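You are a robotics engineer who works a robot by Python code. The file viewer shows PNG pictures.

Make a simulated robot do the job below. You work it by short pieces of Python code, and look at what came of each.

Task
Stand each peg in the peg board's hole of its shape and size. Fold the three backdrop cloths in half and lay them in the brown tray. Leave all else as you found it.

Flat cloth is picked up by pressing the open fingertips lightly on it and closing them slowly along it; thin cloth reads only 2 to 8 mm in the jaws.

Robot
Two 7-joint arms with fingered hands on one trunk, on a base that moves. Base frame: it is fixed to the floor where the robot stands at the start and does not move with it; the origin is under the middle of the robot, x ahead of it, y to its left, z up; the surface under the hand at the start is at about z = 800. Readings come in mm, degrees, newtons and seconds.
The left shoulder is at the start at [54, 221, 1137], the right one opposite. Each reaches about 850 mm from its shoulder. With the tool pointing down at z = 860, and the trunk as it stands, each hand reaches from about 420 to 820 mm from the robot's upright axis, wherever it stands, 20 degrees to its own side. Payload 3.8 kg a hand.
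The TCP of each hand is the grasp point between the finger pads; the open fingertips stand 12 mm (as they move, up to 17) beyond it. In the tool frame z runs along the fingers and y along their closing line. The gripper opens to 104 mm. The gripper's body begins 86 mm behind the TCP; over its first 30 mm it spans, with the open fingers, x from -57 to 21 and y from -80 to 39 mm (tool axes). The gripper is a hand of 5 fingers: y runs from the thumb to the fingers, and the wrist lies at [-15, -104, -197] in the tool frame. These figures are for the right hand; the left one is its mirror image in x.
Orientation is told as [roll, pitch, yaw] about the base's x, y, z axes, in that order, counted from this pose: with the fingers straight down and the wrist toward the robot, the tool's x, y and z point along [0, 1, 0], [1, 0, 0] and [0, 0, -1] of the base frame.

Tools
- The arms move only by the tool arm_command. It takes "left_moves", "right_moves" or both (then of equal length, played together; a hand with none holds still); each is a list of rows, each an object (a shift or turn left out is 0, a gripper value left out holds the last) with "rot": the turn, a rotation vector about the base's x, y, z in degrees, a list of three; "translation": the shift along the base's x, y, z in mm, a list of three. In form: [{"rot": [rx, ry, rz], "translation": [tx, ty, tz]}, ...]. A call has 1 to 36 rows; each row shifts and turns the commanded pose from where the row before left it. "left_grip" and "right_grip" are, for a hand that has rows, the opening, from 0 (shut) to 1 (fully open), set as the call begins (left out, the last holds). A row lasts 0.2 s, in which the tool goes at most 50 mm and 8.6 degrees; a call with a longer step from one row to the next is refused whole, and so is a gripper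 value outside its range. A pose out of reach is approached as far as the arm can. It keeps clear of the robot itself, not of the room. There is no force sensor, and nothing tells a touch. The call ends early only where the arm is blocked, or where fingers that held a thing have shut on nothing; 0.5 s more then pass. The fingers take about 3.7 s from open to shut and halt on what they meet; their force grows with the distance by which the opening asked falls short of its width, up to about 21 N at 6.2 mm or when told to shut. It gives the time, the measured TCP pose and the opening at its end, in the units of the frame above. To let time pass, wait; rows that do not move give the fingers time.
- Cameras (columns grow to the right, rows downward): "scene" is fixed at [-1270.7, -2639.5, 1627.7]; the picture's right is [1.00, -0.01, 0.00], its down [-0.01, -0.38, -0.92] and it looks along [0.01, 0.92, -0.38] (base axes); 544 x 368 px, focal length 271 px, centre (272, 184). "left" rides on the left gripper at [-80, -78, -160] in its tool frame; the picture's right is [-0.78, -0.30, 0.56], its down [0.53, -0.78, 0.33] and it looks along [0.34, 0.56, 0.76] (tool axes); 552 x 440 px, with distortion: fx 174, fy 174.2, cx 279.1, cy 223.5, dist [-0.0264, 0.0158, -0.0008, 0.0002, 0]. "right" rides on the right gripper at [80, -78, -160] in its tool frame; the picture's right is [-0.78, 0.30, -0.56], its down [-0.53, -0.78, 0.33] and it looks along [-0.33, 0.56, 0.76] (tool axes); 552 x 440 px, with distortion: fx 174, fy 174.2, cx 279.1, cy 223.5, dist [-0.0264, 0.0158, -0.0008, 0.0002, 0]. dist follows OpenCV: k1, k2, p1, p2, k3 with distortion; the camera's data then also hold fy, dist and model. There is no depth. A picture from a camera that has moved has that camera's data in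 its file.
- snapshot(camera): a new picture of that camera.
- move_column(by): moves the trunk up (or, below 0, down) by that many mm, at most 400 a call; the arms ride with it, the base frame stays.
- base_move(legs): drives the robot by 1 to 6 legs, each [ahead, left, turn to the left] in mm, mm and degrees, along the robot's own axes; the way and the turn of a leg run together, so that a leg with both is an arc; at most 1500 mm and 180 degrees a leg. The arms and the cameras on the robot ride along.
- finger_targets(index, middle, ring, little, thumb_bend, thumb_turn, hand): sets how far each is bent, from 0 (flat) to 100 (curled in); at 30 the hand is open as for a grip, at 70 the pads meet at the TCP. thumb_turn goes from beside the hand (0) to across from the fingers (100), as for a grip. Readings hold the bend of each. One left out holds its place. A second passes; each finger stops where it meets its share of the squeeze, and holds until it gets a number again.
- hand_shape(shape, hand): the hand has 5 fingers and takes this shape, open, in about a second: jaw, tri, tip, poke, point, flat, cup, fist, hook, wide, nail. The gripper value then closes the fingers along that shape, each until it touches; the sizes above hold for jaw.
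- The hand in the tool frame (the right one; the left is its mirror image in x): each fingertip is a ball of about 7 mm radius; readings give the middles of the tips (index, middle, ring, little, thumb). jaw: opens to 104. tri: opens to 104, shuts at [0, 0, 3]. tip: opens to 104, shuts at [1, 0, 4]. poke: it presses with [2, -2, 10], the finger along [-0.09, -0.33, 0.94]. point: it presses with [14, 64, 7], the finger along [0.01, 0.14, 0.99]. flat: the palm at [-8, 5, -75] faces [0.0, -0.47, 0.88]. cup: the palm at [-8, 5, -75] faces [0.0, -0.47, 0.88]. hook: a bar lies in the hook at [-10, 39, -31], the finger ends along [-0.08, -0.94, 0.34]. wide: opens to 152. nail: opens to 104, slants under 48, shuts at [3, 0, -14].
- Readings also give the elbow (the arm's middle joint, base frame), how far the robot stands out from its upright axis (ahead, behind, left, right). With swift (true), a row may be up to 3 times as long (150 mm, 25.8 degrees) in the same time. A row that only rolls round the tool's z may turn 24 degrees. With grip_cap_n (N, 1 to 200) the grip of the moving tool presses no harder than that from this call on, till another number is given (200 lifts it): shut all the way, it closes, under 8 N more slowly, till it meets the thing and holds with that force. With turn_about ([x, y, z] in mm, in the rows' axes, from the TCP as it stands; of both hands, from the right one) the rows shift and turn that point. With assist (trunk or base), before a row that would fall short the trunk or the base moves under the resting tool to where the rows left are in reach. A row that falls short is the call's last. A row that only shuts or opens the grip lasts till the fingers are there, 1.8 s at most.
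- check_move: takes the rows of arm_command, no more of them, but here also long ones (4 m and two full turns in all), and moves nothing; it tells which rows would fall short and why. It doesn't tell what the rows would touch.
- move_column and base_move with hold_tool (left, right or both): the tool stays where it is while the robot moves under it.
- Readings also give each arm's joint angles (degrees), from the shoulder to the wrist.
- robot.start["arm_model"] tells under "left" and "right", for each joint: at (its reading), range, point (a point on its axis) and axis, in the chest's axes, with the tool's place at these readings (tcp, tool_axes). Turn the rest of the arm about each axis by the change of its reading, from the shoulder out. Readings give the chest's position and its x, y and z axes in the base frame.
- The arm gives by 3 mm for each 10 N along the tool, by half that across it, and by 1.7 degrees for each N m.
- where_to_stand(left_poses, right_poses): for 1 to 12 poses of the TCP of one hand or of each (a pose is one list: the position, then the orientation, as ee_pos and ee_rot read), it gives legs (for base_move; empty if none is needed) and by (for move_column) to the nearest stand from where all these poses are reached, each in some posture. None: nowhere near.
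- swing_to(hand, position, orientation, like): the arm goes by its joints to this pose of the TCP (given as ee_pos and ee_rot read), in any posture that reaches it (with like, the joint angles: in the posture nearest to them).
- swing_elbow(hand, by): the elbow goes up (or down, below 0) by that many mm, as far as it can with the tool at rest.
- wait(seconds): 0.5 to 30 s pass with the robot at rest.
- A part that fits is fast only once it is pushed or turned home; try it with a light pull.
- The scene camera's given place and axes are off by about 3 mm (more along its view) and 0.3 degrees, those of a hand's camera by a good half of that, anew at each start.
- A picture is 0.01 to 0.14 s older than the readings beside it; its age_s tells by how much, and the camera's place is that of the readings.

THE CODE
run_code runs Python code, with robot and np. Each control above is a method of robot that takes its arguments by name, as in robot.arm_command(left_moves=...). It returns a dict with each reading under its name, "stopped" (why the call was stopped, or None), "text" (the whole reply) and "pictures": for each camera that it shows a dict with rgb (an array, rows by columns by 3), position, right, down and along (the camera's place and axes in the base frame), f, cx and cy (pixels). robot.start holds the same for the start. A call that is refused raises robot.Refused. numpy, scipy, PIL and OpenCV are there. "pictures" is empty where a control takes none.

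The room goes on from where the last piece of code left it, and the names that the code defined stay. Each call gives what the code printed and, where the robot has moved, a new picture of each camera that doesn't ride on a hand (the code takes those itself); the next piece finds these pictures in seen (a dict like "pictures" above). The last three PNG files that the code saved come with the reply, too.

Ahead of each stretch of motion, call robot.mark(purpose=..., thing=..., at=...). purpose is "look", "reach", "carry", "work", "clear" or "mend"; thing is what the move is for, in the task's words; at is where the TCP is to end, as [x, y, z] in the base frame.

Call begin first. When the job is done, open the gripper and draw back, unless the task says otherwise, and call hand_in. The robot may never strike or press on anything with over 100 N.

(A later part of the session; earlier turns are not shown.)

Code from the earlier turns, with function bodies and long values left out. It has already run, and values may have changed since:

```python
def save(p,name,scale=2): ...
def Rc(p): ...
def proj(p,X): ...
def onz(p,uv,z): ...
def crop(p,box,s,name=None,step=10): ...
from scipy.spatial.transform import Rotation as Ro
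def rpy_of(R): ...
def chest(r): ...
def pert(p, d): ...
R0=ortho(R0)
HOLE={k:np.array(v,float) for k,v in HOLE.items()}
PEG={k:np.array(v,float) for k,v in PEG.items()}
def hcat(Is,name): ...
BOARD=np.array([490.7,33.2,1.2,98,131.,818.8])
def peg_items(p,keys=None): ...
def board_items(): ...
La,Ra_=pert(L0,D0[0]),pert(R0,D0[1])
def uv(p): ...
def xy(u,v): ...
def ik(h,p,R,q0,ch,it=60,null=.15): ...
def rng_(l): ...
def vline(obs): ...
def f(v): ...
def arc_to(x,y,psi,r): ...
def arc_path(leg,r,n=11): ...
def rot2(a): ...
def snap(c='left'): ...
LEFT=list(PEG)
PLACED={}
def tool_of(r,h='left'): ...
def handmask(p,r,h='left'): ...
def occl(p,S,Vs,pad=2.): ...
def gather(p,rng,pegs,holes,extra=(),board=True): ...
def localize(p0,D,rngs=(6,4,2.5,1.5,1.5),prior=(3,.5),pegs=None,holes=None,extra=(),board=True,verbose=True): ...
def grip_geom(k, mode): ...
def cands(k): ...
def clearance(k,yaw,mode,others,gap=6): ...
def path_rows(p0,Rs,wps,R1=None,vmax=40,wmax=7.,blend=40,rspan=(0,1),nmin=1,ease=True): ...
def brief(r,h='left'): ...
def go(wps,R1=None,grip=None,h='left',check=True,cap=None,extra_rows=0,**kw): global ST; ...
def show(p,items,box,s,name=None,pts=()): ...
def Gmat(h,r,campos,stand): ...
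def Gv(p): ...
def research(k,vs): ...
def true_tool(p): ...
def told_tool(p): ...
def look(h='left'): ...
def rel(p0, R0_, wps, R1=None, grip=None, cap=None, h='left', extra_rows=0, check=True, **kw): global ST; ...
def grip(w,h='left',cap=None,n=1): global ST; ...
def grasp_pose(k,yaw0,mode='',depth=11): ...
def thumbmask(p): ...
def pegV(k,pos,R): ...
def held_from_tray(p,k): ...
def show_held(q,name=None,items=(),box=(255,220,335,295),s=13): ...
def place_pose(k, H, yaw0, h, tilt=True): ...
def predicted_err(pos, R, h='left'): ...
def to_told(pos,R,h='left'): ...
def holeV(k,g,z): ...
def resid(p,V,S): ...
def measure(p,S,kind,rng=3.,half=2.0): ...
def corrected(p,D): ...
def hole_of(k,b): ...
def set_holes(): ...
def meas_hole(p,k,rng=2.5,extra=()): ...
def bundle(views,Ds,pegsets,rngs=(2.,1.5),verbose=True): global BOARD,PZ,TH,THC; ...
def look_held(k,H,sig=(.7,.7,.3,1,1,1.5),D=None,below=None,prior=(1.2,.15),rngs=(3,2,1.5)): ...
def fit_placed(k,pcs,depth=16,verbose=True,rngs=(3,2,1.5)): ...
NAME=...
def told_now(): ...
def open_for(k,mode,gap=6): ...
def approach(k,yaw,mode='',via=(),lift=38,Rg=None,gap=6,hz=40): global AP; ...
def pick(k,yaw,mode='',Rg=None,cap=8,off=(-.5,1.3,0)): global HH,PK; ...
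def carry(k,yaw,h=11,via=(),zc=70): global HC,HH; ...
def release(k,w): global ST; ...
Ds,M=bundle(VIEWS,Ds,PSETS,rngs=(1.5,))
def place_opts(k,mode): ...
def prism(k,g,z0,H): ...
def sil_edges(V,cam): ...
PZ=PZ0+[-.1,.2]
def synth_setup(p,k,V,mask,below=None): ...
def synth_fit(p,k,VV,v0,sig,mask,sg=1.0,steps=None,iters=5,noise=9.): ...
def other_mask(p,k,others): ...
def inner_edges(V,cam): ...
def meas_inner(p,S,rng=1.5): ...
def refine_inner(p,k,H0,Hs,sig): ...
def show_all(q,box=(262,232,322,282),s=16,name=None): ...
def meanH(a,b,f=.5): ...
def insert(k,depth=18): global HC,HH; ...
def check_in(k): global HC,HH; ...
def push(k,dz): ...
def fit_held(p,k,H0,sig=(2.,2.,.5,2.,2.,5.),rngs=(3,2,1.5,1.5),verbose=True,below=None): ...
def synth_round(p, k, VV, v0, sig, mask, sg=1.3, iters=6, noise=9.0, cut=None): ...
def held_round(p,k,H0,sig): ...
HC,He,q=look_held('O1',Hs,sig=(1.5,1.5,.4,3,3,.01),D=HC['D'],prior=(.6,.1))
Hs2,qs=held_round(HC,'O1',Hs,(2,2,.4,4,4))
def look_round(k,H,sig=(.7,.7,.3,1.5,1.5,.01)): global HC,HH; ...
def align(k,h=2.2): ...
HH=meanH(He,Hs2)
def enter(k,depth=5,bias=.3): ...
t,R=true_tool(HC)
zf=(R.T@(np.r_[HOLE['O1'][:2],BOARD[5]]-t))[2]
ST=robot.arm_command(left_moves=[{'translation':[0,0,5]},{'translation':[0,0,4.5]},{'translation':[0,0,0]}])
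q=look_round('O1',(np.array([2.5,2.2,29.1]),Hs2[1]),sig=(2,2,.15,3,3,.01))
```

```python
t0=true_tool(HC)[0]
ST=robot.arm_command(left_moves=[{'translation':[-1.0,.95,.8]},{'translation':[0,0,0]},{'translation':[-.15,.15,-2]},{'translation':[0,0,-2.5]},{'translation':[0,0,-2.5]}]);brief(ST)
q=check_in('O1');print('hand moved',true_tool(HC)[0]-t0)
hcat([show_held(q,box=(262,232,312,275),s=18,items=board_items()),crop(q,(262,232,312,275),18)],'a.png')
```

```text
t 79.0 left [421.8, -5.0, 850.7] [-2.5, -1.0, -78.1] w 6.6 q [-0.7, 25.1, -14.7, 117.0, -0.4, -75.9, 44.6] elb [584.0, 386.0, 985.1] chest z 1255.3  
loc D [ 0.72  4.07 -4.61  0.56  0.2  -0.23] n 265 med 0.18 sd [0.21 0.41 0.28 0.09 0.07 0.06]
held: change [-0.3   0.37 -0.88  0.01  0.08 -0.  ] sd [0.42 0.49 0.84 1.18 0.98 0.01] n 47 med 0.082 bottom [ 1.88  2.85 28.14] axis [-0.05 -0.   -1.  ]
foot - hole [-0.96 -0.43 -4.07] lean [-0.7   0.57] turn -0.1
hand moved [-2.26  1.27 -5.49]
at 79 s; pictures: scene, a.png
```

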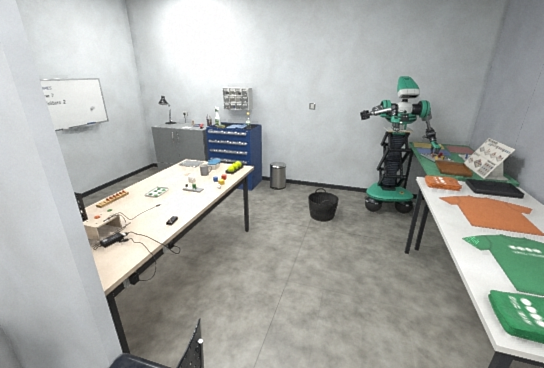

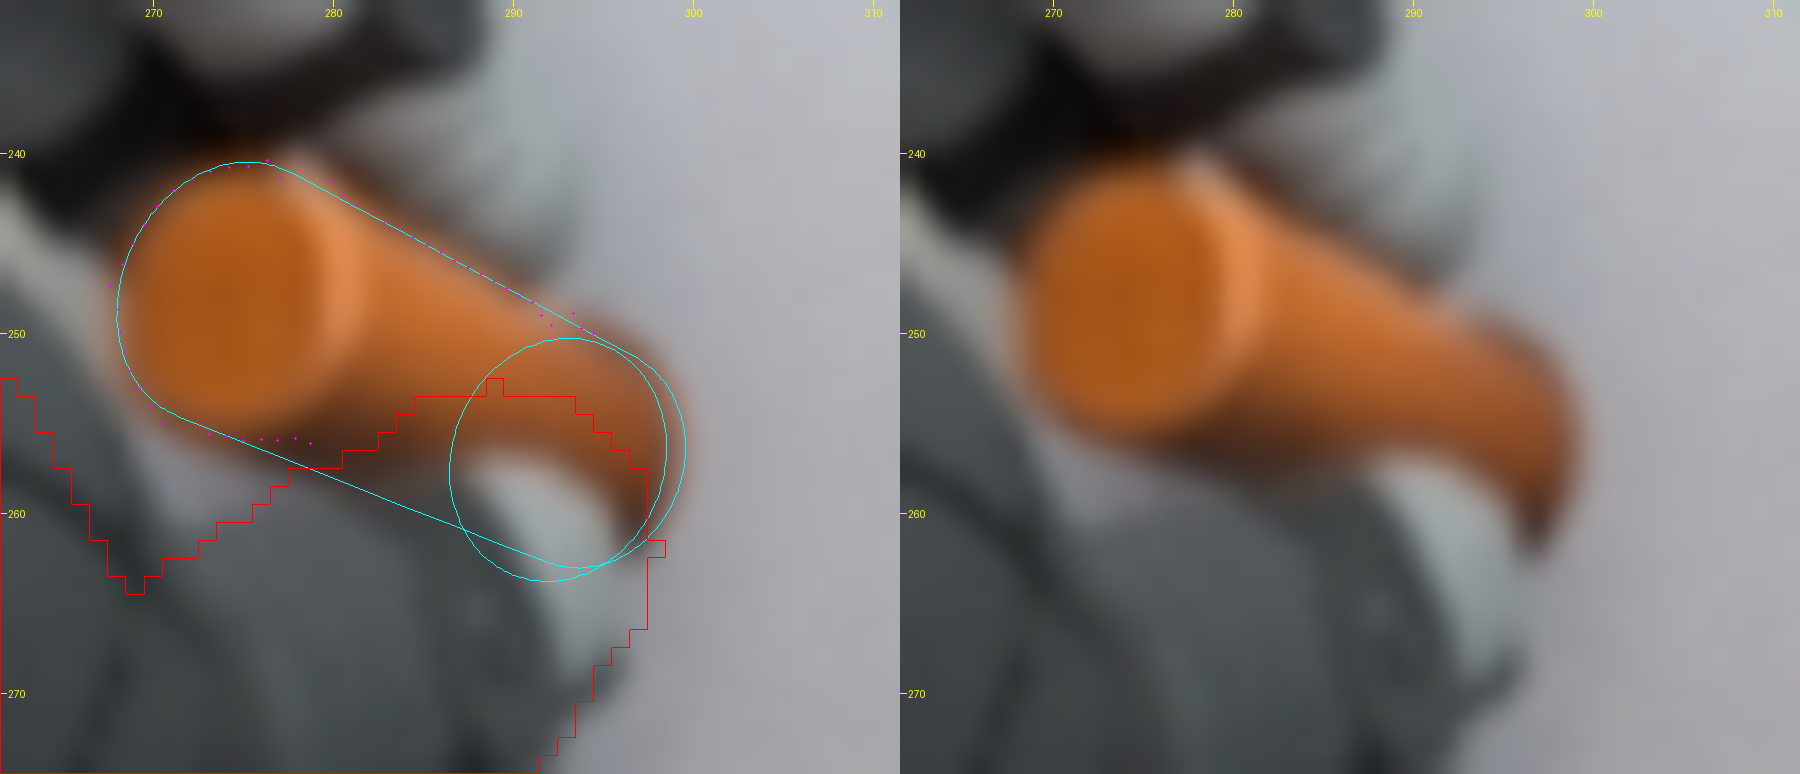

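```python
robot.mark(purpose='carry',thing=NAME['O1'],at=[422,-4,840])
q=push('O1',10.5);I0=show_held(q,s=8,items=board_items())
if q['depth']>11:
    I1=release('O1',28);hcat([I0,I1],'a.png')
else:I0.save('a.png')
```

```text
t 79.9 left [422.0, -4.6, 841.1] [-2.5, -1.1, -78.1] w 6.6 q [-1.3, 24.9, -15.0, 115.8, -1.0, -74.3, 44.9] elb [583.9, 389.1, 984.0] chest z 1255.4  
loc D [ 0.54  3.98 -4.92  0.57  0.16 -0.24] n 262 med 0.175 sd [0.2  0.4  0.27 0.09 0.07 0.06]
held: change [-0.1  -0.14 -0.15 -0.62 -0.46 -0.  ] sd [0.43 0.5  0.85 1.2  1.07 0.01] n 39 med 0.1 bottom [ 1.56  3.01 28.  ] axis [-0.05 -0.02 -1.  ]
foot - hole [ -1.11  -0.43 -13.41] lean [-0.4   1.33] turn -0.1
t 80.9 left [422.2, -4.8, 841.4] [-2.5, -1.1, -78.1] w 23.8 q [-1.2, 24.9, -14.9, 115.8, -1.0, -74.4, 44.9] elb [583.9, 389.1, 984.0] chest z 1255.4  
loc D [ 0.45  4.1  -5.18  0.58  0.13 -0.27] n 263 med 0.164 sd [0.19 0.38 0.26 0.09 0.07 0.06]
O1 depth 15.7 +- 1.1 off [-0.6  -0.39] rot [-0.7  -0.72  0.4 ] n 40 med 0.25
at 81 s; pictures: scene, a.png
```

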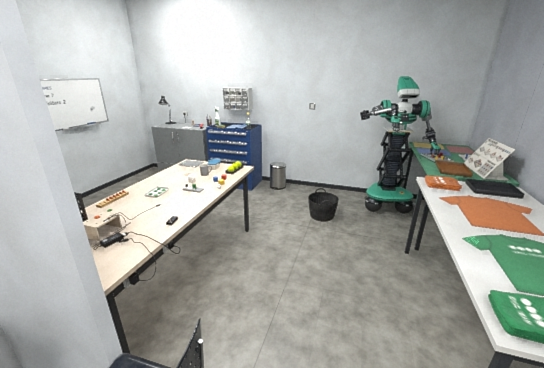

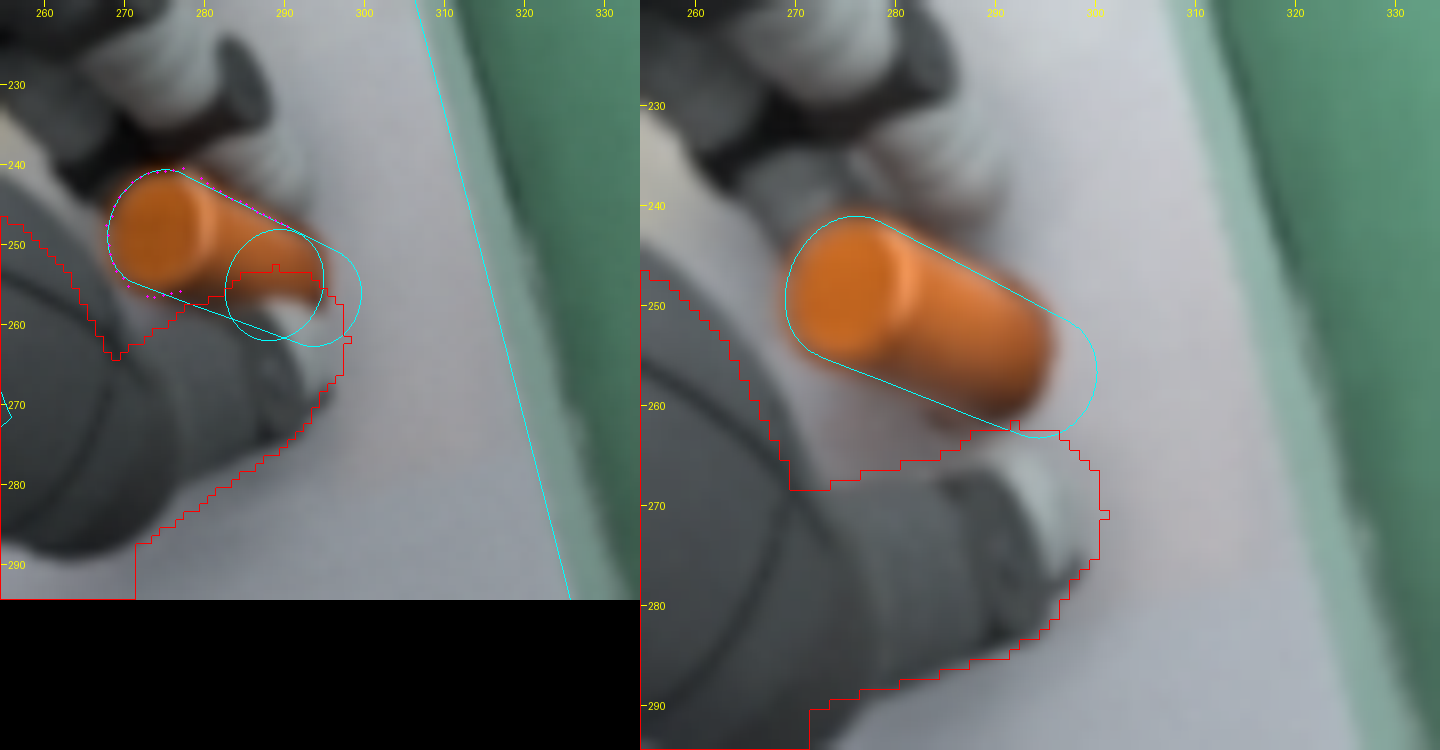

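```python
def tilted(k,yaw,mode='',ry=0,rx=0):
    return grasp_pose(k,yaw,mode)[1]@Ro.from_euler('yx',[ry,rx],degrees=True).as_matrix()
Rg=tilted('B3',-5,ry=-10);g=grasp_pose('B3',-5)[0]
cam=g+[0,0,40]+Rg@np.array([-80,-78,-160]);print('camera uv',uv(cam),cam[2],ik('left',g+[0,0,40],Rg,ST['left_joint angles'],chest(ST))[1:])
pc=approach('B3',-5,Rg=Rg,lift=46,via=[np.r_[xy(640,235),895]])
gB=PEG['B3'].copy();v,sd,md,im=synth_fit(pc,'B3',lambda v:prism('B3',gB+v,*PZ),np.zeros(4),[2,2,.3,10],other_mask(pc,'B3',LEFT),sg=1.3);print(gB,v,sd)
PEG['B3']=gB+v[:4]*[1,1,0,1]
show(pc,peg_items(pc,LEFT),(230,190,360,310),8,'a.png');save(pc,'b.png')
```

```text
camera uv [770.57 156.8 ] 1051.470814723034 (np.float64(1.3440749582217084e-13), array([ 627.95,  301.38, 1033.86]), np.float64(38.79789558360763))
t 84.6 left [862.7, -57.3, 885.3] [-10.8, 0.2, -4.9] w 38.2 q [17.9, 35.6, 22.2, 72.4, -3.8, -76.6, 68.5] elb [636.0, 304.0, 1038.1] chest z 1255.6  
loc D [-1.15  3.31 -7.73  0.48  0.01 -0.14] n 167 med 0.188 sd [0.48 0.48 0.3  0.11 0.11 0.07]
peg change [ 0.09 -0.46  0.   -1.1 ] (np.float64(0.2264495258599566), 44, np.float64(0.021082362410480848))
[862.11 -55.47  13.62  53.74] [-0.04  0.68  0.09 -0.28  1.35] [0.12 0.11 0.09 0.77 0.07]
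at 85 s; pictures: scene, a.png, b.png
```

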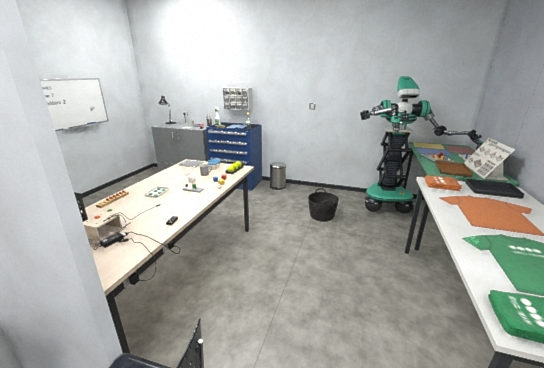

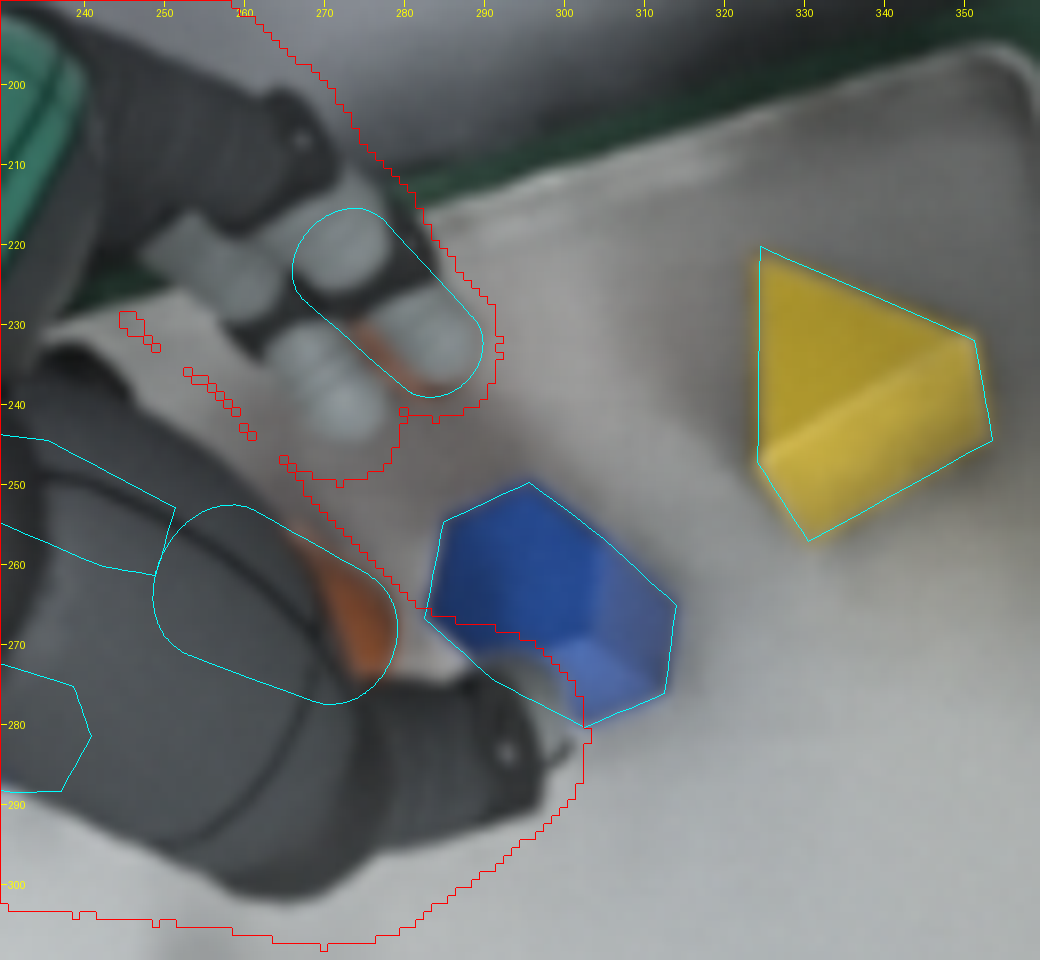

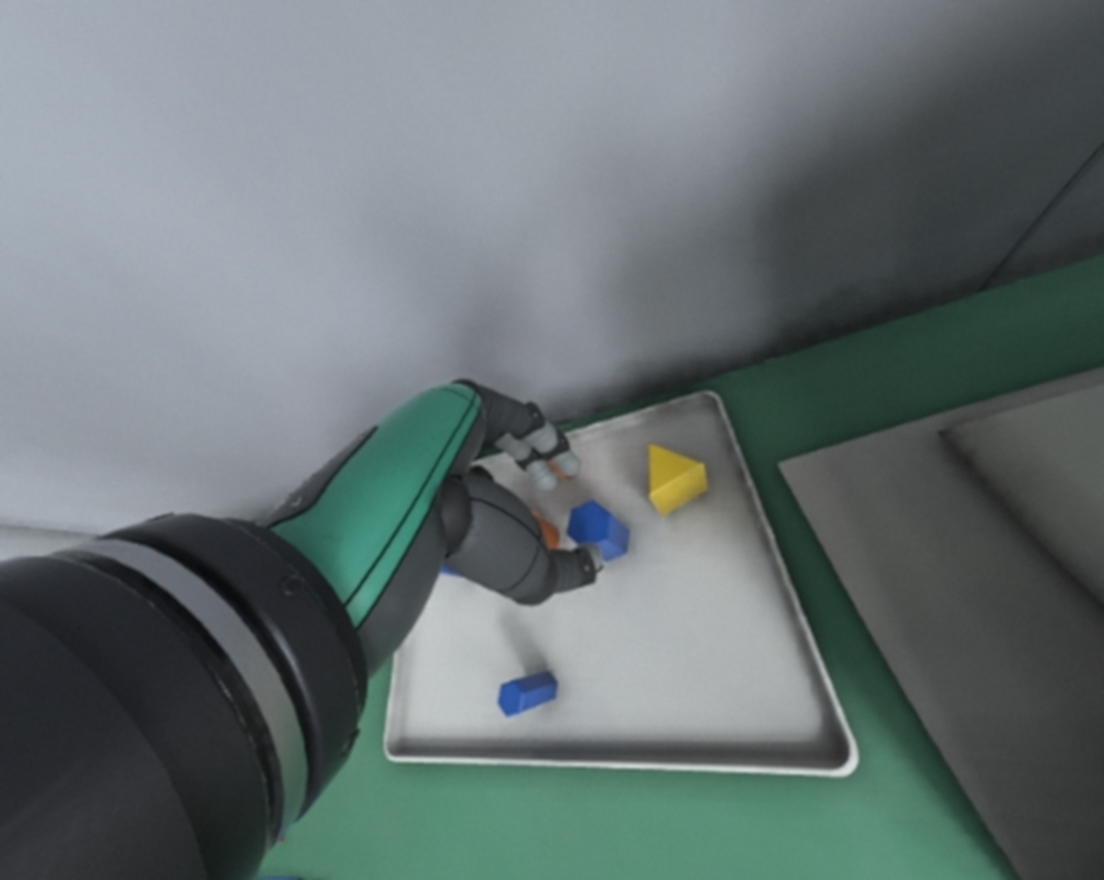

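```python
print('table back edge',[uv(onz(pc,np.array(a,float),798.5)) for a in [(551,127.5),(493,146),(400,176),(330,202)]])
print('seam',vline([(pc,(551,71)),(pc,(493,145)),(La,(0,0))][:2]+[(pert(R0,Ds[1]),(386,151.5)),(pert(R0,Ds[1]),(467,97.5))]))
print('stand corner',uv(onz(pc,np.array([389.5,232]),800)),'support foot',uv(onz(pc,np.array([470,216.]),802)))
Rg=tilted('B3',-5,ry=-10)
q=pick('B3',-5,Rg=Rg,off=(-.8,1.0,0));I1=show_held(q,box=(262,228,322,282),s=14)
if 17<ST['left_gripper_width']<28:
    q=carry('B3',-19,h=12,via=[np.r_[xy(680,235),915]]);hcat([I1,show_held(q,box=(262,228,322,282),s=14,items=board_items())],'a.png')
else:I1.save('a.png')
```

```text
table back edge [array([943.17, -91.01]), array([943.51, -46.06]), array([942.85,  58.12]), array([935.32, 164.38])]
seam (array([ 890.14, -368.  ]), array([961.14, -63.18]), array([-1.78,  1.73,  1.81, -1.76]))
stand corner [861.14 101.75] support foot [857.54  19.5 ]
t 85.8 left [863.5, -57.4, 844.6] [-10.7, -0.3, -6.4] w 38.2 q [17.1, 34.2, 21.3, 67.4, -4.9, -69.8, 69.3] elb [629.8, 306.1, 1032.9] chest z 1255.6  
t 87.3 left [863.3, -57.2, 845.0] [-10.7, -0.3, -6.4] w 20.3 q [17.1, 34.2, 21.3, 67.5, -4.9, -69.8, 69.3] elb [630.1, 307.1, 1033.0] chest z 1255.6  
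  tips [[-8.6, 15.3, 5.2], [9.3, 18.4, 4.0], [-0.1, -20.1, 3.2]] [62.0, 62.0, 98.0, 99.0, 61.0, 100.0]
loc D [-0.84  3.37 -7.17  0.47 -0.   -0.17] n 160 med 0.179 sd [0.24 0.25 0.18 0.06 0.07 0.05]
code48:16: RuntimeWarning: invalid value encountered in cast
  mm=np.zeros_like(m);cv2.fillConvexPoly(mm,cv2.convexHull(np.round(u).astype(np.int32)),1);m|=cv2.dilate(mm,np.ones((3,3),np.uint8))
held: edges [-0.86  0.91 -0.17  1.78 -0.33  3.67] synth [-0.48  1.25  0.17  3.26 -1.12  2.93] sd [0.19 0.19 0.29 0.43 0.34 0.74] med 1.8 bottom [ 6.7  -2.06 38.71] axis [-0.16  0.05 -0.99]
  fits differ at the foot by 0.58
to [552.71 -65.56 873.93] [ -9.71  -2.15 -14.95] elbow [473.29 326.52 974.11] margin 23.658332164783587
t 90.7 left [551.8, -67.3, 877.5] [-9.8, -2.1, -15.0] w 20.3 q [14.5, 15.7, -5.1, 99.1, -22.1, -97.3, 84.2] elb [534.1, 318.0, 984.0] chest z 1255.8  
loc D [-0.58  2.59 -6.82  0.54  0.15 -0.09] n 175 med 0.111 sd [0.48 0.29 0.27 0.07 0.11 0.04]
held: edges [-0.05 -0.55 -0.27  0.38 -1.39 -0.69] synth [ 0.05 -0.62 -0.1   0.15 -0.61 -1.45] sd [0.18 0.19 0.34 0.32 0.23 0.55] med 1.7 bottom [ 6.42 -2.62 38.45] axis [-0.16  0.04 -0.99]
  fits differ at the foot by 0.47
foot - hole [-1.9  -1.04 11.57] lean [0.92 0.56] turn 0.7
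at 91 s; pictures: scene, a.png
```

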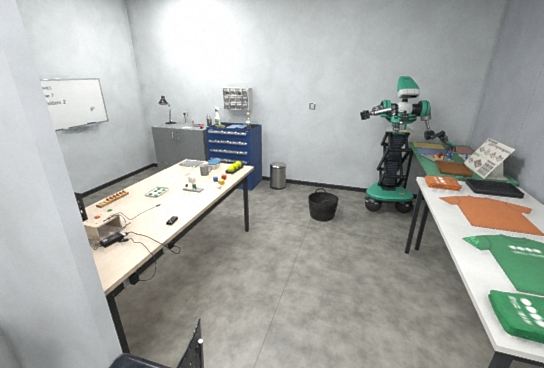

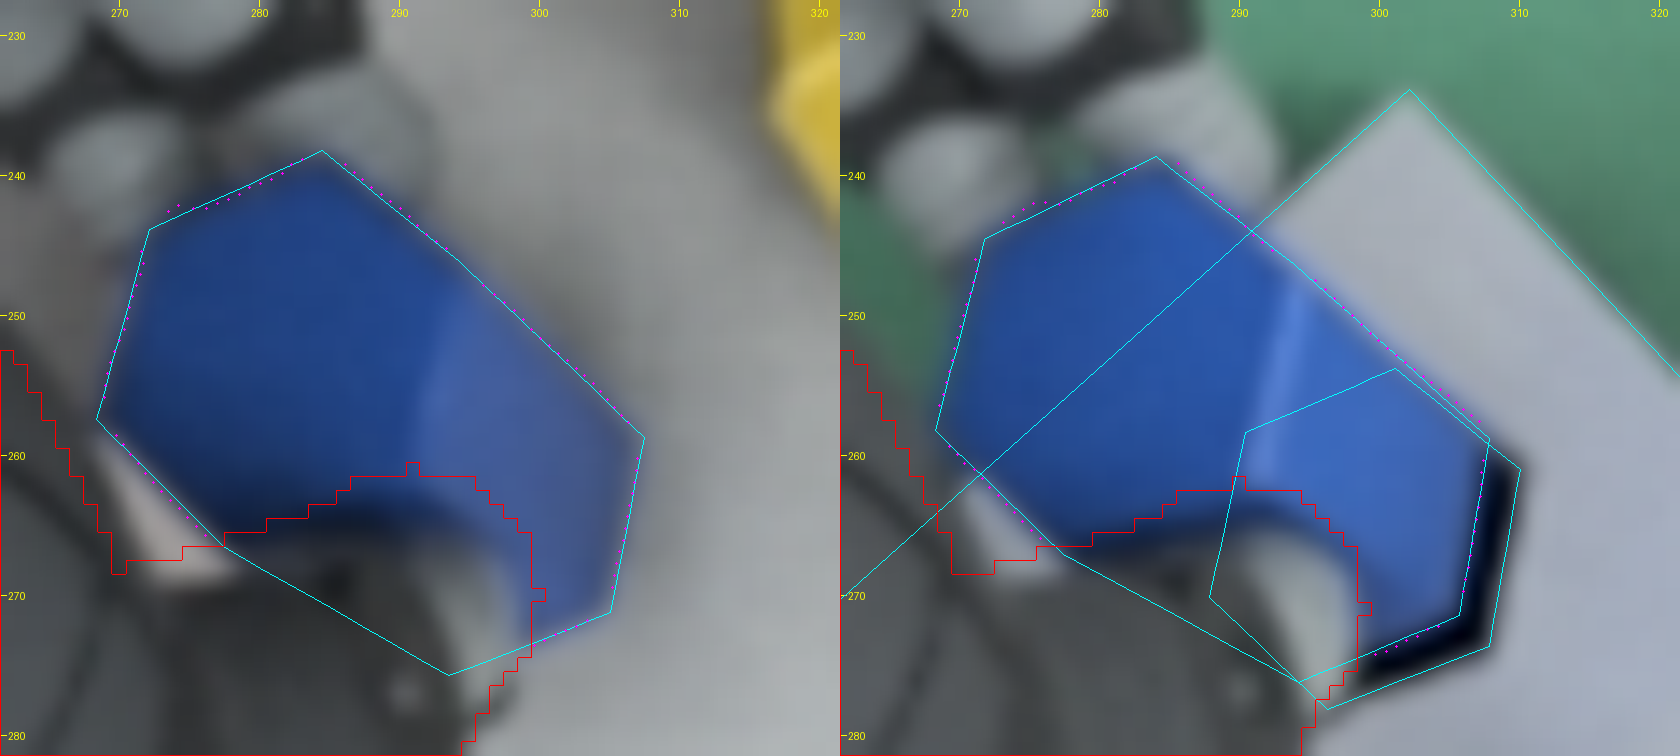

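```python
def fit_in(k,w,bias=.2):
    global HC,HH
    align(k,2.5)
    if k[0]=='O':q=look_round(k,HH)
    else:HC,HH,q=look_held(k,HH,D=HC['D'],prior=(.6,.1))
    Is=[show_held(q,box=(262,228,322,282),s=11,items=board_items())]
    q=enter(k,4.5,bias)
    if q['short']<2.2:
        q=push(k,13.5)
        if q['depth']>14:Is.append(release(k,w))
        else:Is.append(show_held(q,s=10,items=board_items()))
    else:Is.append(show_held(q,box=(262,228,322,282),s=14,items=board_items()))
    hcat(Is,'a.png');return k in PLACED
print(fit_in('B3',39))
```

```text
t 91.7 left [553.6, -67.2, 868.3] [-9.1, -3.0, -15.6] w 20.3 q [14.2, 15.8, -5.7, 97.8, -22.8, -96.2, 84.4] elb [535.1, 319.9, 984.0] chest z 1255.8  
loc D [-0.47  2.51 -6.72  0.56  0.17 -0.08] n 163 med 0.114 sd [0.32 0.21 0.2  0.06 0.08 0.03]
held: edges [-0.14  0.05 -0.15 -0.23 -0.15  0.56] synth [-0.01 -0.06 -0.06 -0.35  0.32 -0.13] sd [0.15 0.16 0.26 0.36 0.26 0.57] med 1.5 bottom [ 6.31 -2.52 38.31] axis [-0.16  0.04 -0.99]
  fits differ at the foot by 0.35
foot - hole [ 0.72 -0.62  2.37] lean [-0.46  0.07] turn 0.0
t 92.7 left [552.3, -66.9, 862.5] [-9.1, -2.9, -15.6] w 20.3 q [13.9, 15.6, -5.9, 97.2, -23.0, -95.5, 84.9] elb [534.0, 321.0, 982.9] chest z 1255.8  
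loc D [-0.39  2.4  -6.88  0.61  0.22 -0.08] n 153 med 0.096 sd [0.46 0.27 0.26 0.07 0.11 0.04]
held: change [-0.49 -0.1  -0.49 -0.73 -1.01  1.91] sd [0.41 0.47 0.78 1.24 0.83 0.9 ] n 59 med 0.103 bottom [ 5.18 -2.08 37.87] axis [-0.13  0.02 -0.99]
foot - hole [-0.83 -1.09 -3.02] lean [-1.04  1.22] turn -1.8
hand short by 0.9
t 93.7 left [552.3, -67.1, 849.3] [-9.1, -3.0, -15.6] w 20.3 q [13.4, 15.2, -6.1, 95.5, -23.4, -93.6, 86.0] elb [532.0, 324.0, 982.1] chest z 1255.9  
loc D [-0.27  2.46 -6.68  0.63  0.23 -0.1 ] n 127 med 0.103 sd [0.45 0.25 0.25 0.07 0.12 0.04]
held: change [-0.15 -0.12 -0.56 -0.13  0.3   0.63] sd [0.41 0.49 0.79 1.27 0.97 0.91] n 52 med 0.094 bottom [ 5.18 -2.1  37.29] axis [-0.14  0.02 -0.99]
foot - hole [ -0.82  -0.91 -15.48] lean [-1.35  0.96] turn -2.4
t 94.7 left [552.0, -66.9, 848.8] [-9.1, -2.9, -15.6] w 33.9 q [13.4, 15.2, -6.1, 95.5, -23.4, -93.6, 86.0] elb [532.0, 324.0, 982.1] chest z 1255.8  
loc D [-0.23  2.44 -6.8   0.59  0.22 -0.08] n 122 med 0.126 sd [0.44 0.26 0.25 0.08 0.12 0.04]
B3 depth 15.6 +- 0.9 off [-0.18 -0.39] rot [-0.12 -1.38 -0.59] n 58 med 0.23
True
at 95 s; pictures: scene, a.png
```

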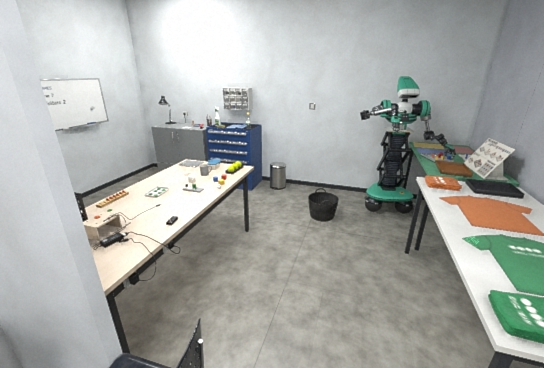

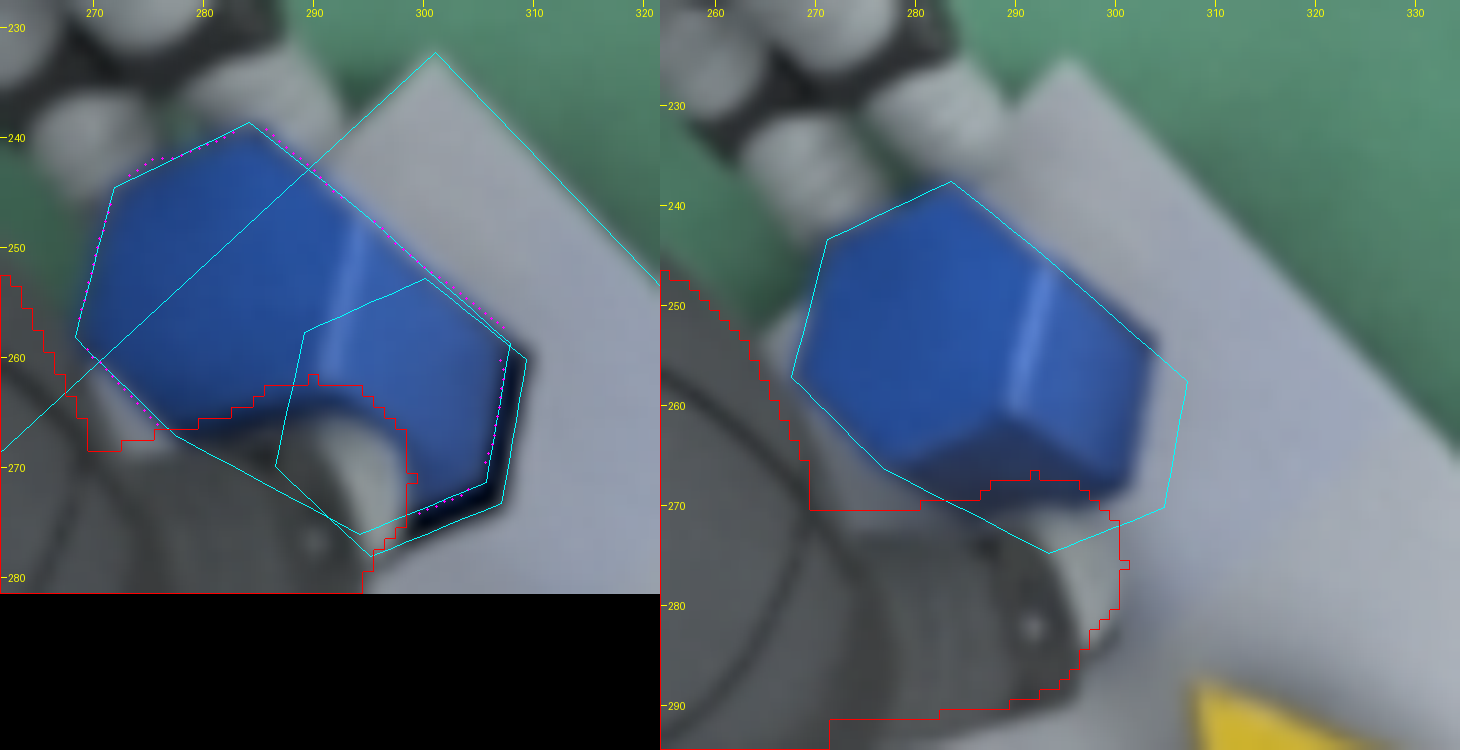

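```python
def refine_tray(pc,k):
    g=PEG[k].copy();v,sd,md,im=synth_fit(pc,k,lambda v:prism(k,g+v,*PZ),np.zeros(4),[2,2,.3,10],other_mask(pc,k,LEFT),sg=1.3);print('synth',g,v,sd);PEG[k]=g+v[:4]*[.6,.6,0,.6]
g,Rg=grasp_pose('B2',35);print(ik('left',g+[0,0,40],Rg,ST['left_joint angles'],chest(ST))[1:])
pc=approach('B2',35,lift=40)
if pc is not None:
    refine_tray(pc,'B2');show(pc,peg_items(pc,LEFT),(230,190,360,310),8,'a.png')
```

```text
(np.float64(2.9907380172355665e-13), array([ 546.69,  212.97, 1055.37]), np.float64(30.348760899457318))
t 97.6 left [901.9, 59.8, 883.8] [-0.2, 0.7, 34.8] w 31.2 q [20.9, 36.3, 28.7, 66.3, -16.7, -101.9, 87.9] elb [640.1, 295.0, 1047.1] chest z 1255.8  
loc D [-0.95  1.55 -8.3   0.7   0.18  0.03] n 282 med 0.28 sd [0.34 0.38 0.22 0.1  0.09 0.03]
peg change [-0.37 -0.01  0.    5.75] (np.float64(0.41249525970665446), 46, np.float64(0.04857079320221069))
synth [902.22  60.94  10.63  40.46] [ 0.28 -0.14 -0.23 -5.65  1.32] [0.12 0.14 0.09 1.26 0.07]
at 98 s; pictures: scene, a.png
```

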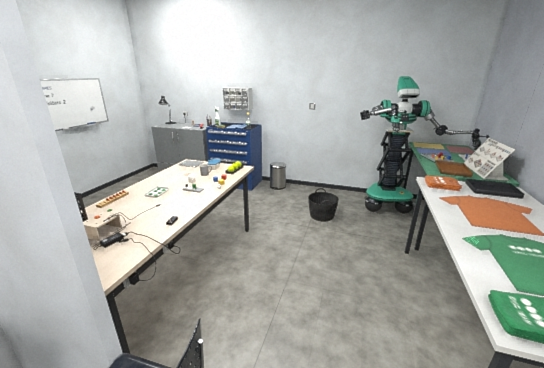

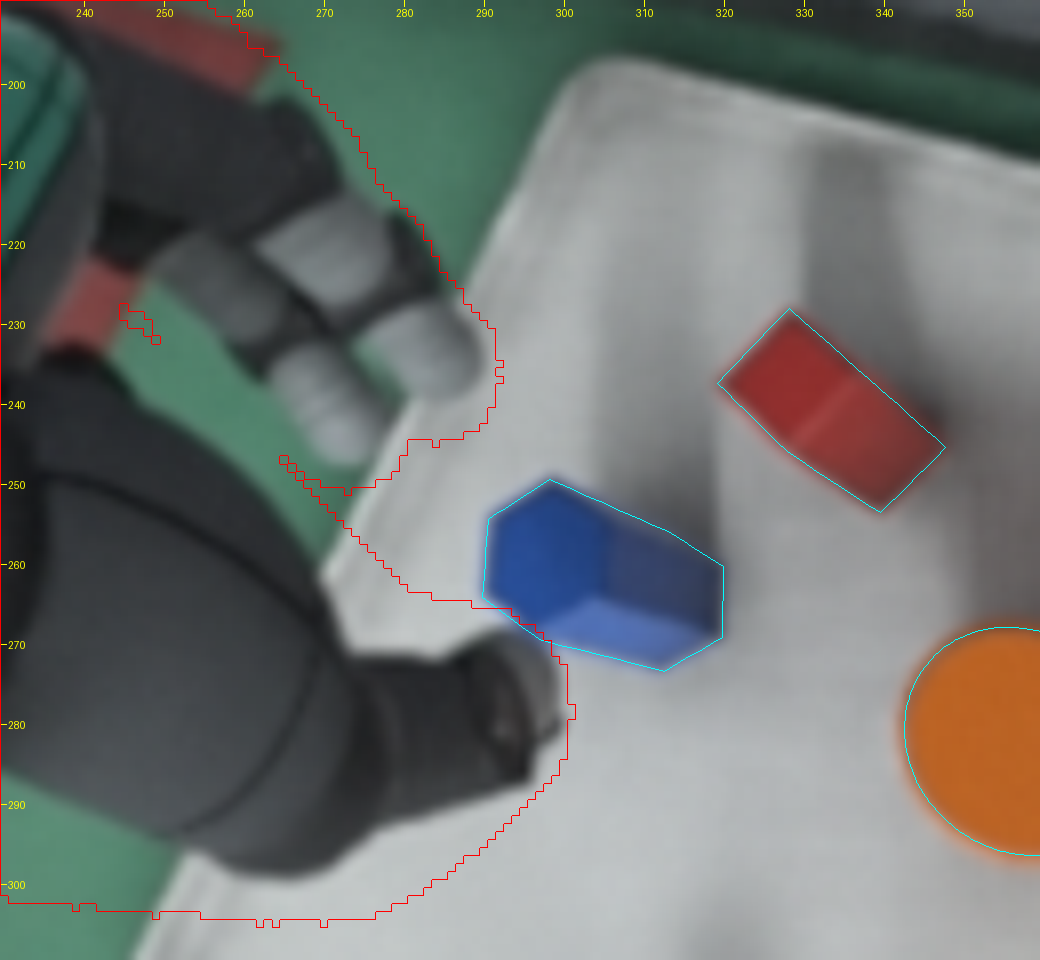

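```python
PEG['B2'][3]=34.6
q=pick('B2',35,off=(-.8,.6,0));I1=show_held(q,box=(262,228,322,282),s=14)
if 11<ST['left_gripper_width']<23:
    q=carry('B2',-19,h=12)
    if q is not None:hcat([I1,show_held(q,box=(262,228,322,282),s=14,items=board_items())],'a.png')
else:I1.save('a.png')
```

```text
t 98.7 left [902.0, 58.9, 844.6] [-0.6, 0.2, 34.3] w 31.2 q [20.7, 34.7, 27.9, 61.2, -17.5, -96.0, 90.7] elb [633.1, 294.9, 1042.0] chest z 1255.8  
t 100.2 left [901.9, 59.0, 844.5] [-0.6, 0.2, 34.3] w 16.8 q [20.7, 34.7, 28.0, 61.3, -17.5, -96.0, 90.7] elb [633.1, 294.9, 1042.0] chest z 1255.8  
  tips [[-9.3, 16.8, 3.5], [9.7, 16.1, 4.3], [-0.3, -15.0, 3.3]] [62.0, 64.0, 99.0, 100.0, 65.0, 100.0]
loc D [-0.2   1.91 -8.06  0.72  0.21  0.25] n 235 med 0.252 sd [0.19 0.2  0.18 0.07 0.06 0.03]
numpy/_core/fromnumeric.py:3860: RuntimeWarning: Mean of empty slice.
  return _methods._mean(a, axis=axis, dtype=dtype,
numpy/_core/_methods.py:144: RuntimeWarning: invalid value encountered in scalar divide
  ret = ret.dtype.type(ret / rcount)
held: edges [-0.12  2.73 -0.03  1.63  0.49  1.96] synth [0. 0. 0. 0. 0. 0.] sd [2.  2.  0.3 1.5 1.5 5. ] med nan bottom [ 0.59 -1.05 38.56] axis [-0.  0. -1.]
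  fits differ at the foot by 1.95
to [484.12  61.52 873.35] [ -0.3   -0.98 -17.63] elbow [429.69 418.38 963.52] margin 12.81658774535363
t 103.8 left [483.6, 59.3, 875.1] [-0.6, -1.4, -17.5] w 16.8 q [-0.8, 5.8, -10.4, 118.9, -35.9, -110.4, 77.2] elb [492.1, 400.1, 961.8] chest z 1255.4  
loc D [-0.17  3.64 -4.85  0.37  0.32 -0.11] n 242 med 0.15 sd [0.28 0.39 0.12 0.08 0.06 0.05]
held: edges [-0.68  0.55 -0.09  1.25 -1.5   1.36] synth [-0.73  0.76  0.04  1.2  -2.05  2.36] sd [0.2  0.2  0.35 0.38 0.32 0.93] med 1.3 bottom [-1.03  0.19 38.55] axis [ 0.03  0.04 -1.  ]
  fits differ at the foot by 0.4
foot - hole [-1.31 -2.59 10.83] lean [1.7  1.35] turn -1.8
at 104 s; pictures: scene, a.png
```

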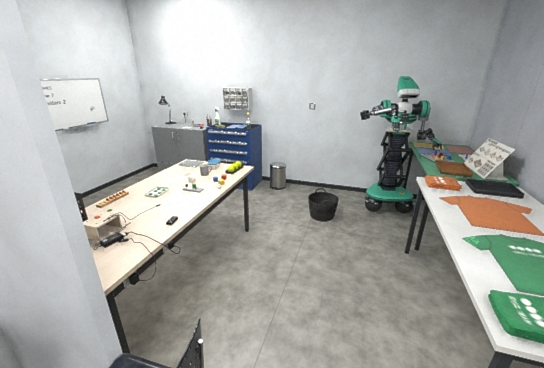

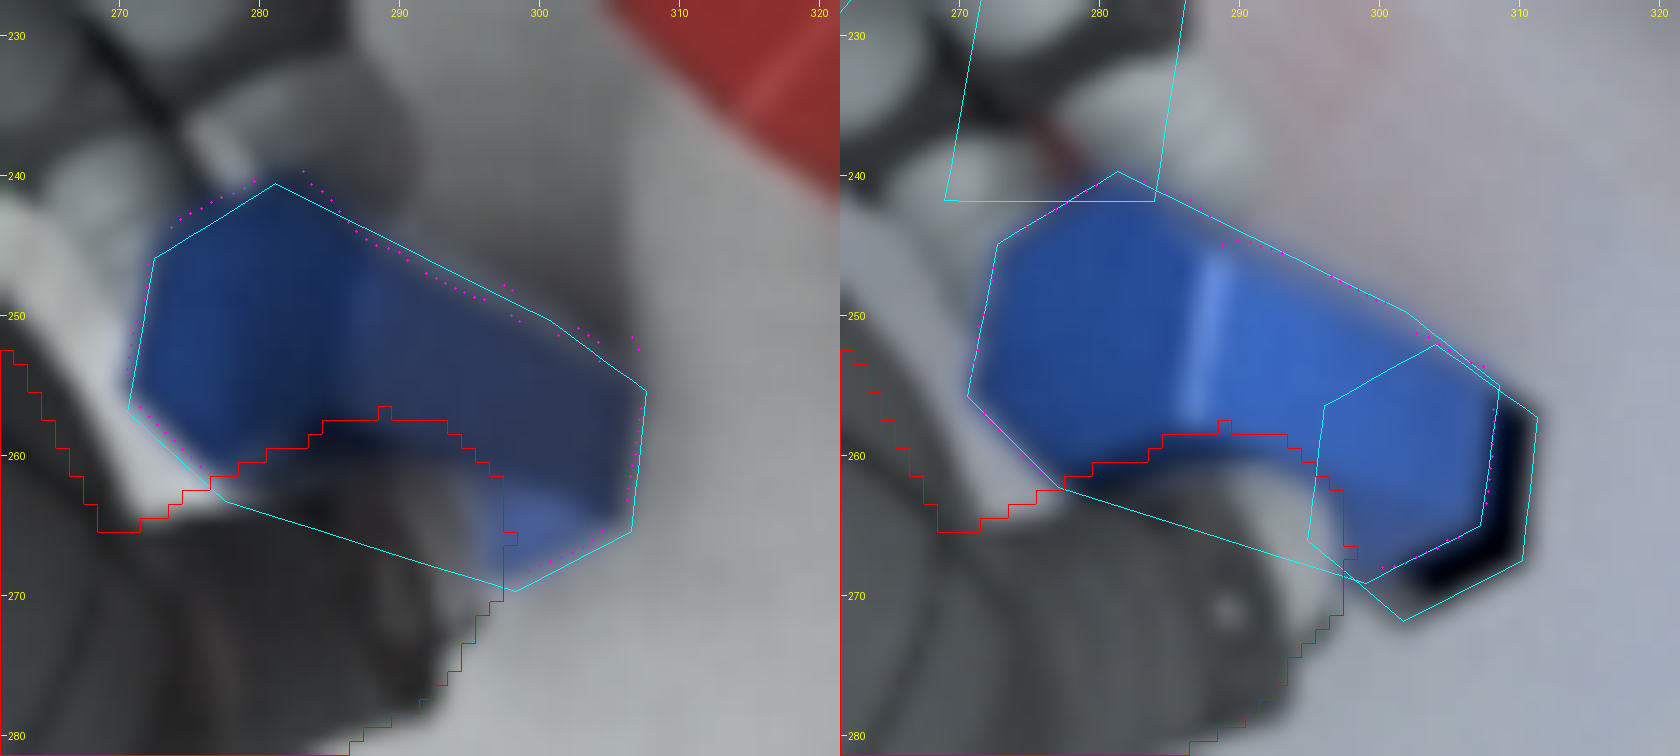

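```python
_proj0=proj
def proj(p,X):
    X=np.asarray(X,float);u=_proj0(p,X);c=(X-p['position'])@Rc(p).T
    bad=(c[...,0]**2+c[...,1]**2)>12*c[...,2]**2
    return np.where(bad[...,None],-1e4,u)
print(fit_in('B2',33))
```

```text
t 104.8 left [483.5, 60.7, 867.4] [1.0, -2.4, -15.7] w 16.8 q [0.0, 5.2, -11.1, 116.3, -37.7, -111.4, 78.4] elb [488.9, 396.9, 961.9] chest z 1255.4  
loc D [-0.15  3.93 -4.82  0.39  0.38 -0.11] n 240 med 0.116 sd [0.22 0.29 0.11 0.06 0.05 0.04]
held: edges [ 0.11  0.02 -0.01 -0.31  0.18  0.23] synth [-0.04  0.33  0.14 -0.05 -0.33  0.47] sd [0.16 0.17 0.27 0.36 0.33 0.87] med 1.4 bottom [-1.05  0.42 38.61] axis [ 0.03  0.04 -1.  ]
  fits differ at the foot by 0.46
foot - hole [-0.05 -0.15  3.15] lean [0.09 0.22] turn -0.4
t 106.0 left [483.1, 60.8, 859.4] [1.0, -2.4, -15.7] w 17.2 q [-0.5, 5.0, -11.1, 115.3, -37.6, -110.1, 79.3] elb [487.9, 399.0, 961.0] chest z 1255.4  
loc D [-0.1   3.84 -4.74  0.36  0.39 -0.09] n 243 med 0.143 sd [0.23 0.35 0.11 0.07 0.06 0.04]
held: change [-0.26  0.01 -0.97  0.22  0.19  1.24] sd [0.44 0.5  0.82 1.22 1.1  1.24] n 35 med 0.133 bottom [-0.98  0.21 37.56] axis [ 0.02  0.04 -1.  ]
foot - hole [-0.86 -0.4  -4.41] lean [ 0.31 -0.06] turn -1.6
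hand short by -0.9
t 107.2 left [483.4, 61.0, 847.5] [0.9, -2.5, -15.7] w 16.8 q [-1.2, 4.8, -11.0, 113.8, -37.5, -108.3, 80.6] elb [487.9, 403.0, 960.9] chest z 1255.4  
loc D [-0.07  3.74 -4.92  0.38  0.38 -0.12] n 246 med 0.149 sd [0.2  0.32 0.1  0.07 0.05 0.04]
held: change [-0.18 -0.08 -0.37  0.3   0.46  0.63] sd [0.45 0.52 0.82 1.33 1.25 1.22] n 38 med 0.107 bottom [-0.93 -0.02 37.19] axis [ 0.01  0.05 -1.  ]
foot - hole [ -0.84   0.   -15.67] lean [ 0.42 -0.56] turn -2.2
t 108.3 left [483.0, 61.0, 846.9] [1.0, -2.4, -15.7] w 31.2 q [-1.3, 4.8, -11.0, 113.8, -37.5, -108.3, 80.6] elb [487.9, 403.0, 960.9] chest z 1255.4  
loc D [-0.07  3.8  -4.92  0.38  0.38 -0.11] n 246 med 0.125 sd [0.2  0.31 0.1  0.07 0.05 0.04]
B2 depth 16.5 +- 0.9 off [-0.08  0.22] rot [ 0.36  0.43 -0.46] n 43 med 0.24
True
at 108 s; pictures: scene, a.png
```

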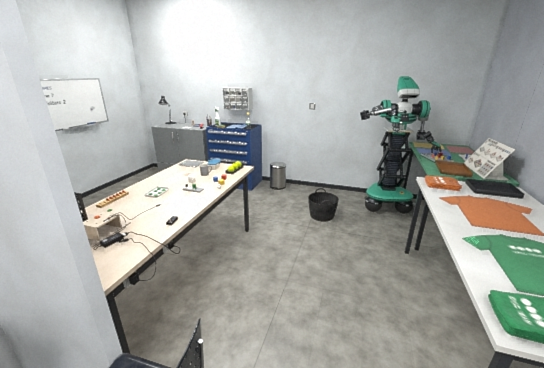

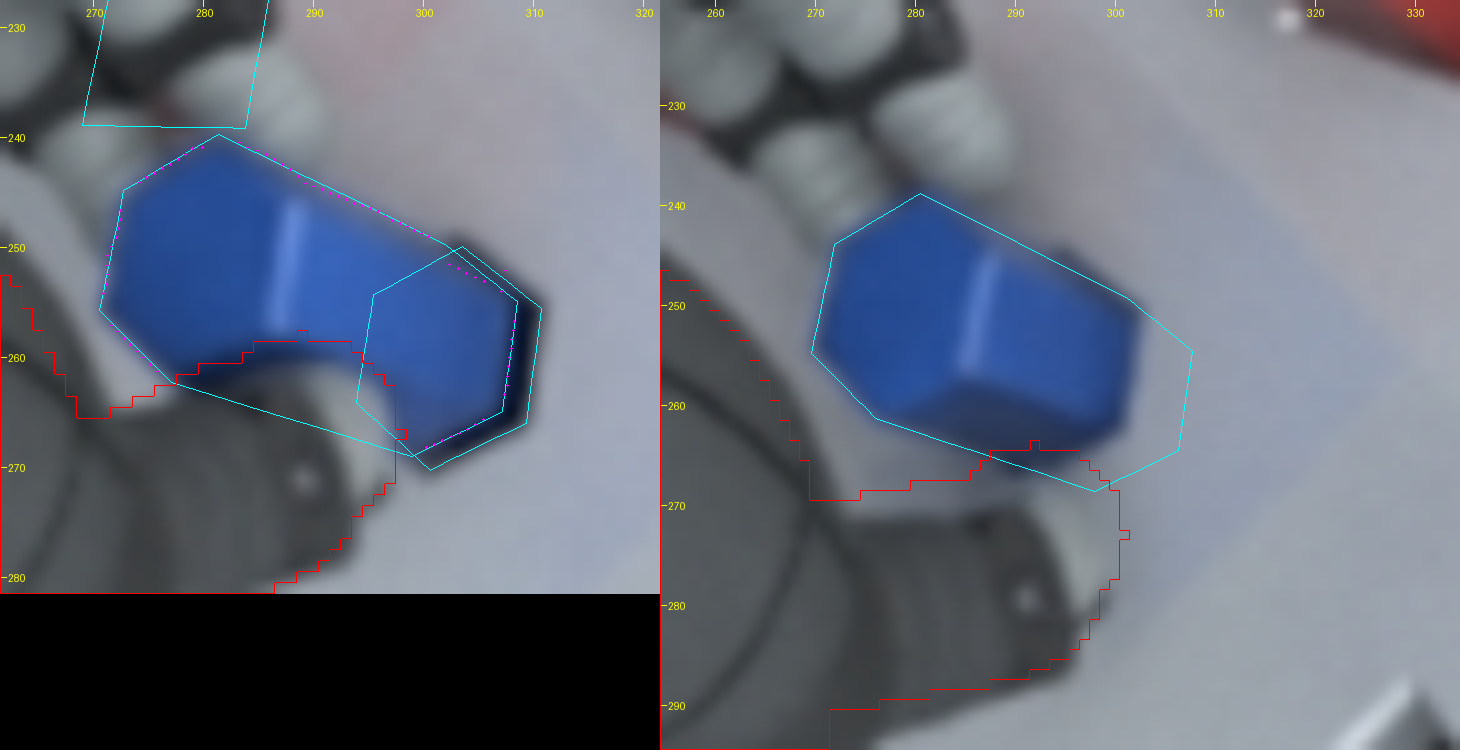

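```python
print(clearance('R1',-38,'',LEFT))
pc=approach('R1',-38,lift=40)
if pc is not None:
    refine_tray(pc,'R1');I0=show(pc,peg_items(pc,LEFT),(250,210,350,300),6)
    q=pick('R1',-38,off=(-.8,.6,0));I1=show_held(q,box=(262,228,322,282),s=11)
    hcat([I0,I1],'a.png')
```

```text
(32.4, 'O3')
t 111.7 left [933.6, 24.0, 884.9] [0.1, -0.3, -38.6] w 27.7 q [-0.5, 42.7, 37.9, 74.7, 21.5, -64.8, 22.6] elb [678.0, 373.8, 1051.1] chest z 1255.6  
loc D [ 0.63  4.67 -7.74  0.35  0.18 -0.23] n 300 med 0.195 sd [0.39 0.33 0.23 0.09 0.1  0.03]
peg change [-0.19 -0.51  0.    1.06] (np.float64(0.20260136060408496), 46, np.float64(0.017307901382441572))
synth [932.57  25.64   7.61  52.58] [-0.08  0.08  0.16  0.29  1.34] [0.13 0.09 0.06 1.09 0.06]
t 112.8 left [932.8, 22.2, 846.0] [-0.2, -0.5, -36.7] w 27.7 q [1.2, 40.5, 35.6, 69.8, 18.4, -59.5, 24.8] elb [669.0, 369.0, 1042.9] chest z 1255.6  
t 114.3 left [932.8, 22.1, 845.9] [-0.2, -0.5, -36.7] w 10.5 q [1.2, 40.5, 35.5, 69.8, 18.3, -59.4, 24.8] elb [669.0, 369.0, 1042.9] chest z 1255.6  
  tips [[-8.9, 10.4, 4.6], [8.0, 12.4, 3.7], [-0.2, -15.6, 3.2]] [66.0, 66.0, 98.0, 99.0, 65.0, 100.0]
loc D [ 0.61  5.15 -7.88  0.22  0.13 -0.29] n 321 med 0.274 sd [0.2  0.19 0.14 0.06 0.06 0.02]
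held: edges [-0.02  0.06 -0.08  1.07 -0.88  4.83] synth [ 0.1   0.1  -0.02  0.4  -1.04  5.55] sd [0.18 0.18 0.29 0.36 0.36 0.86] med 1.2 bottom [ 0.91 -1.36 38.25] axis [ 0.01  0.01 -1.  ]
  fits differ at the foot by 0.36
at 114 s; pictures: scene, a.png
```

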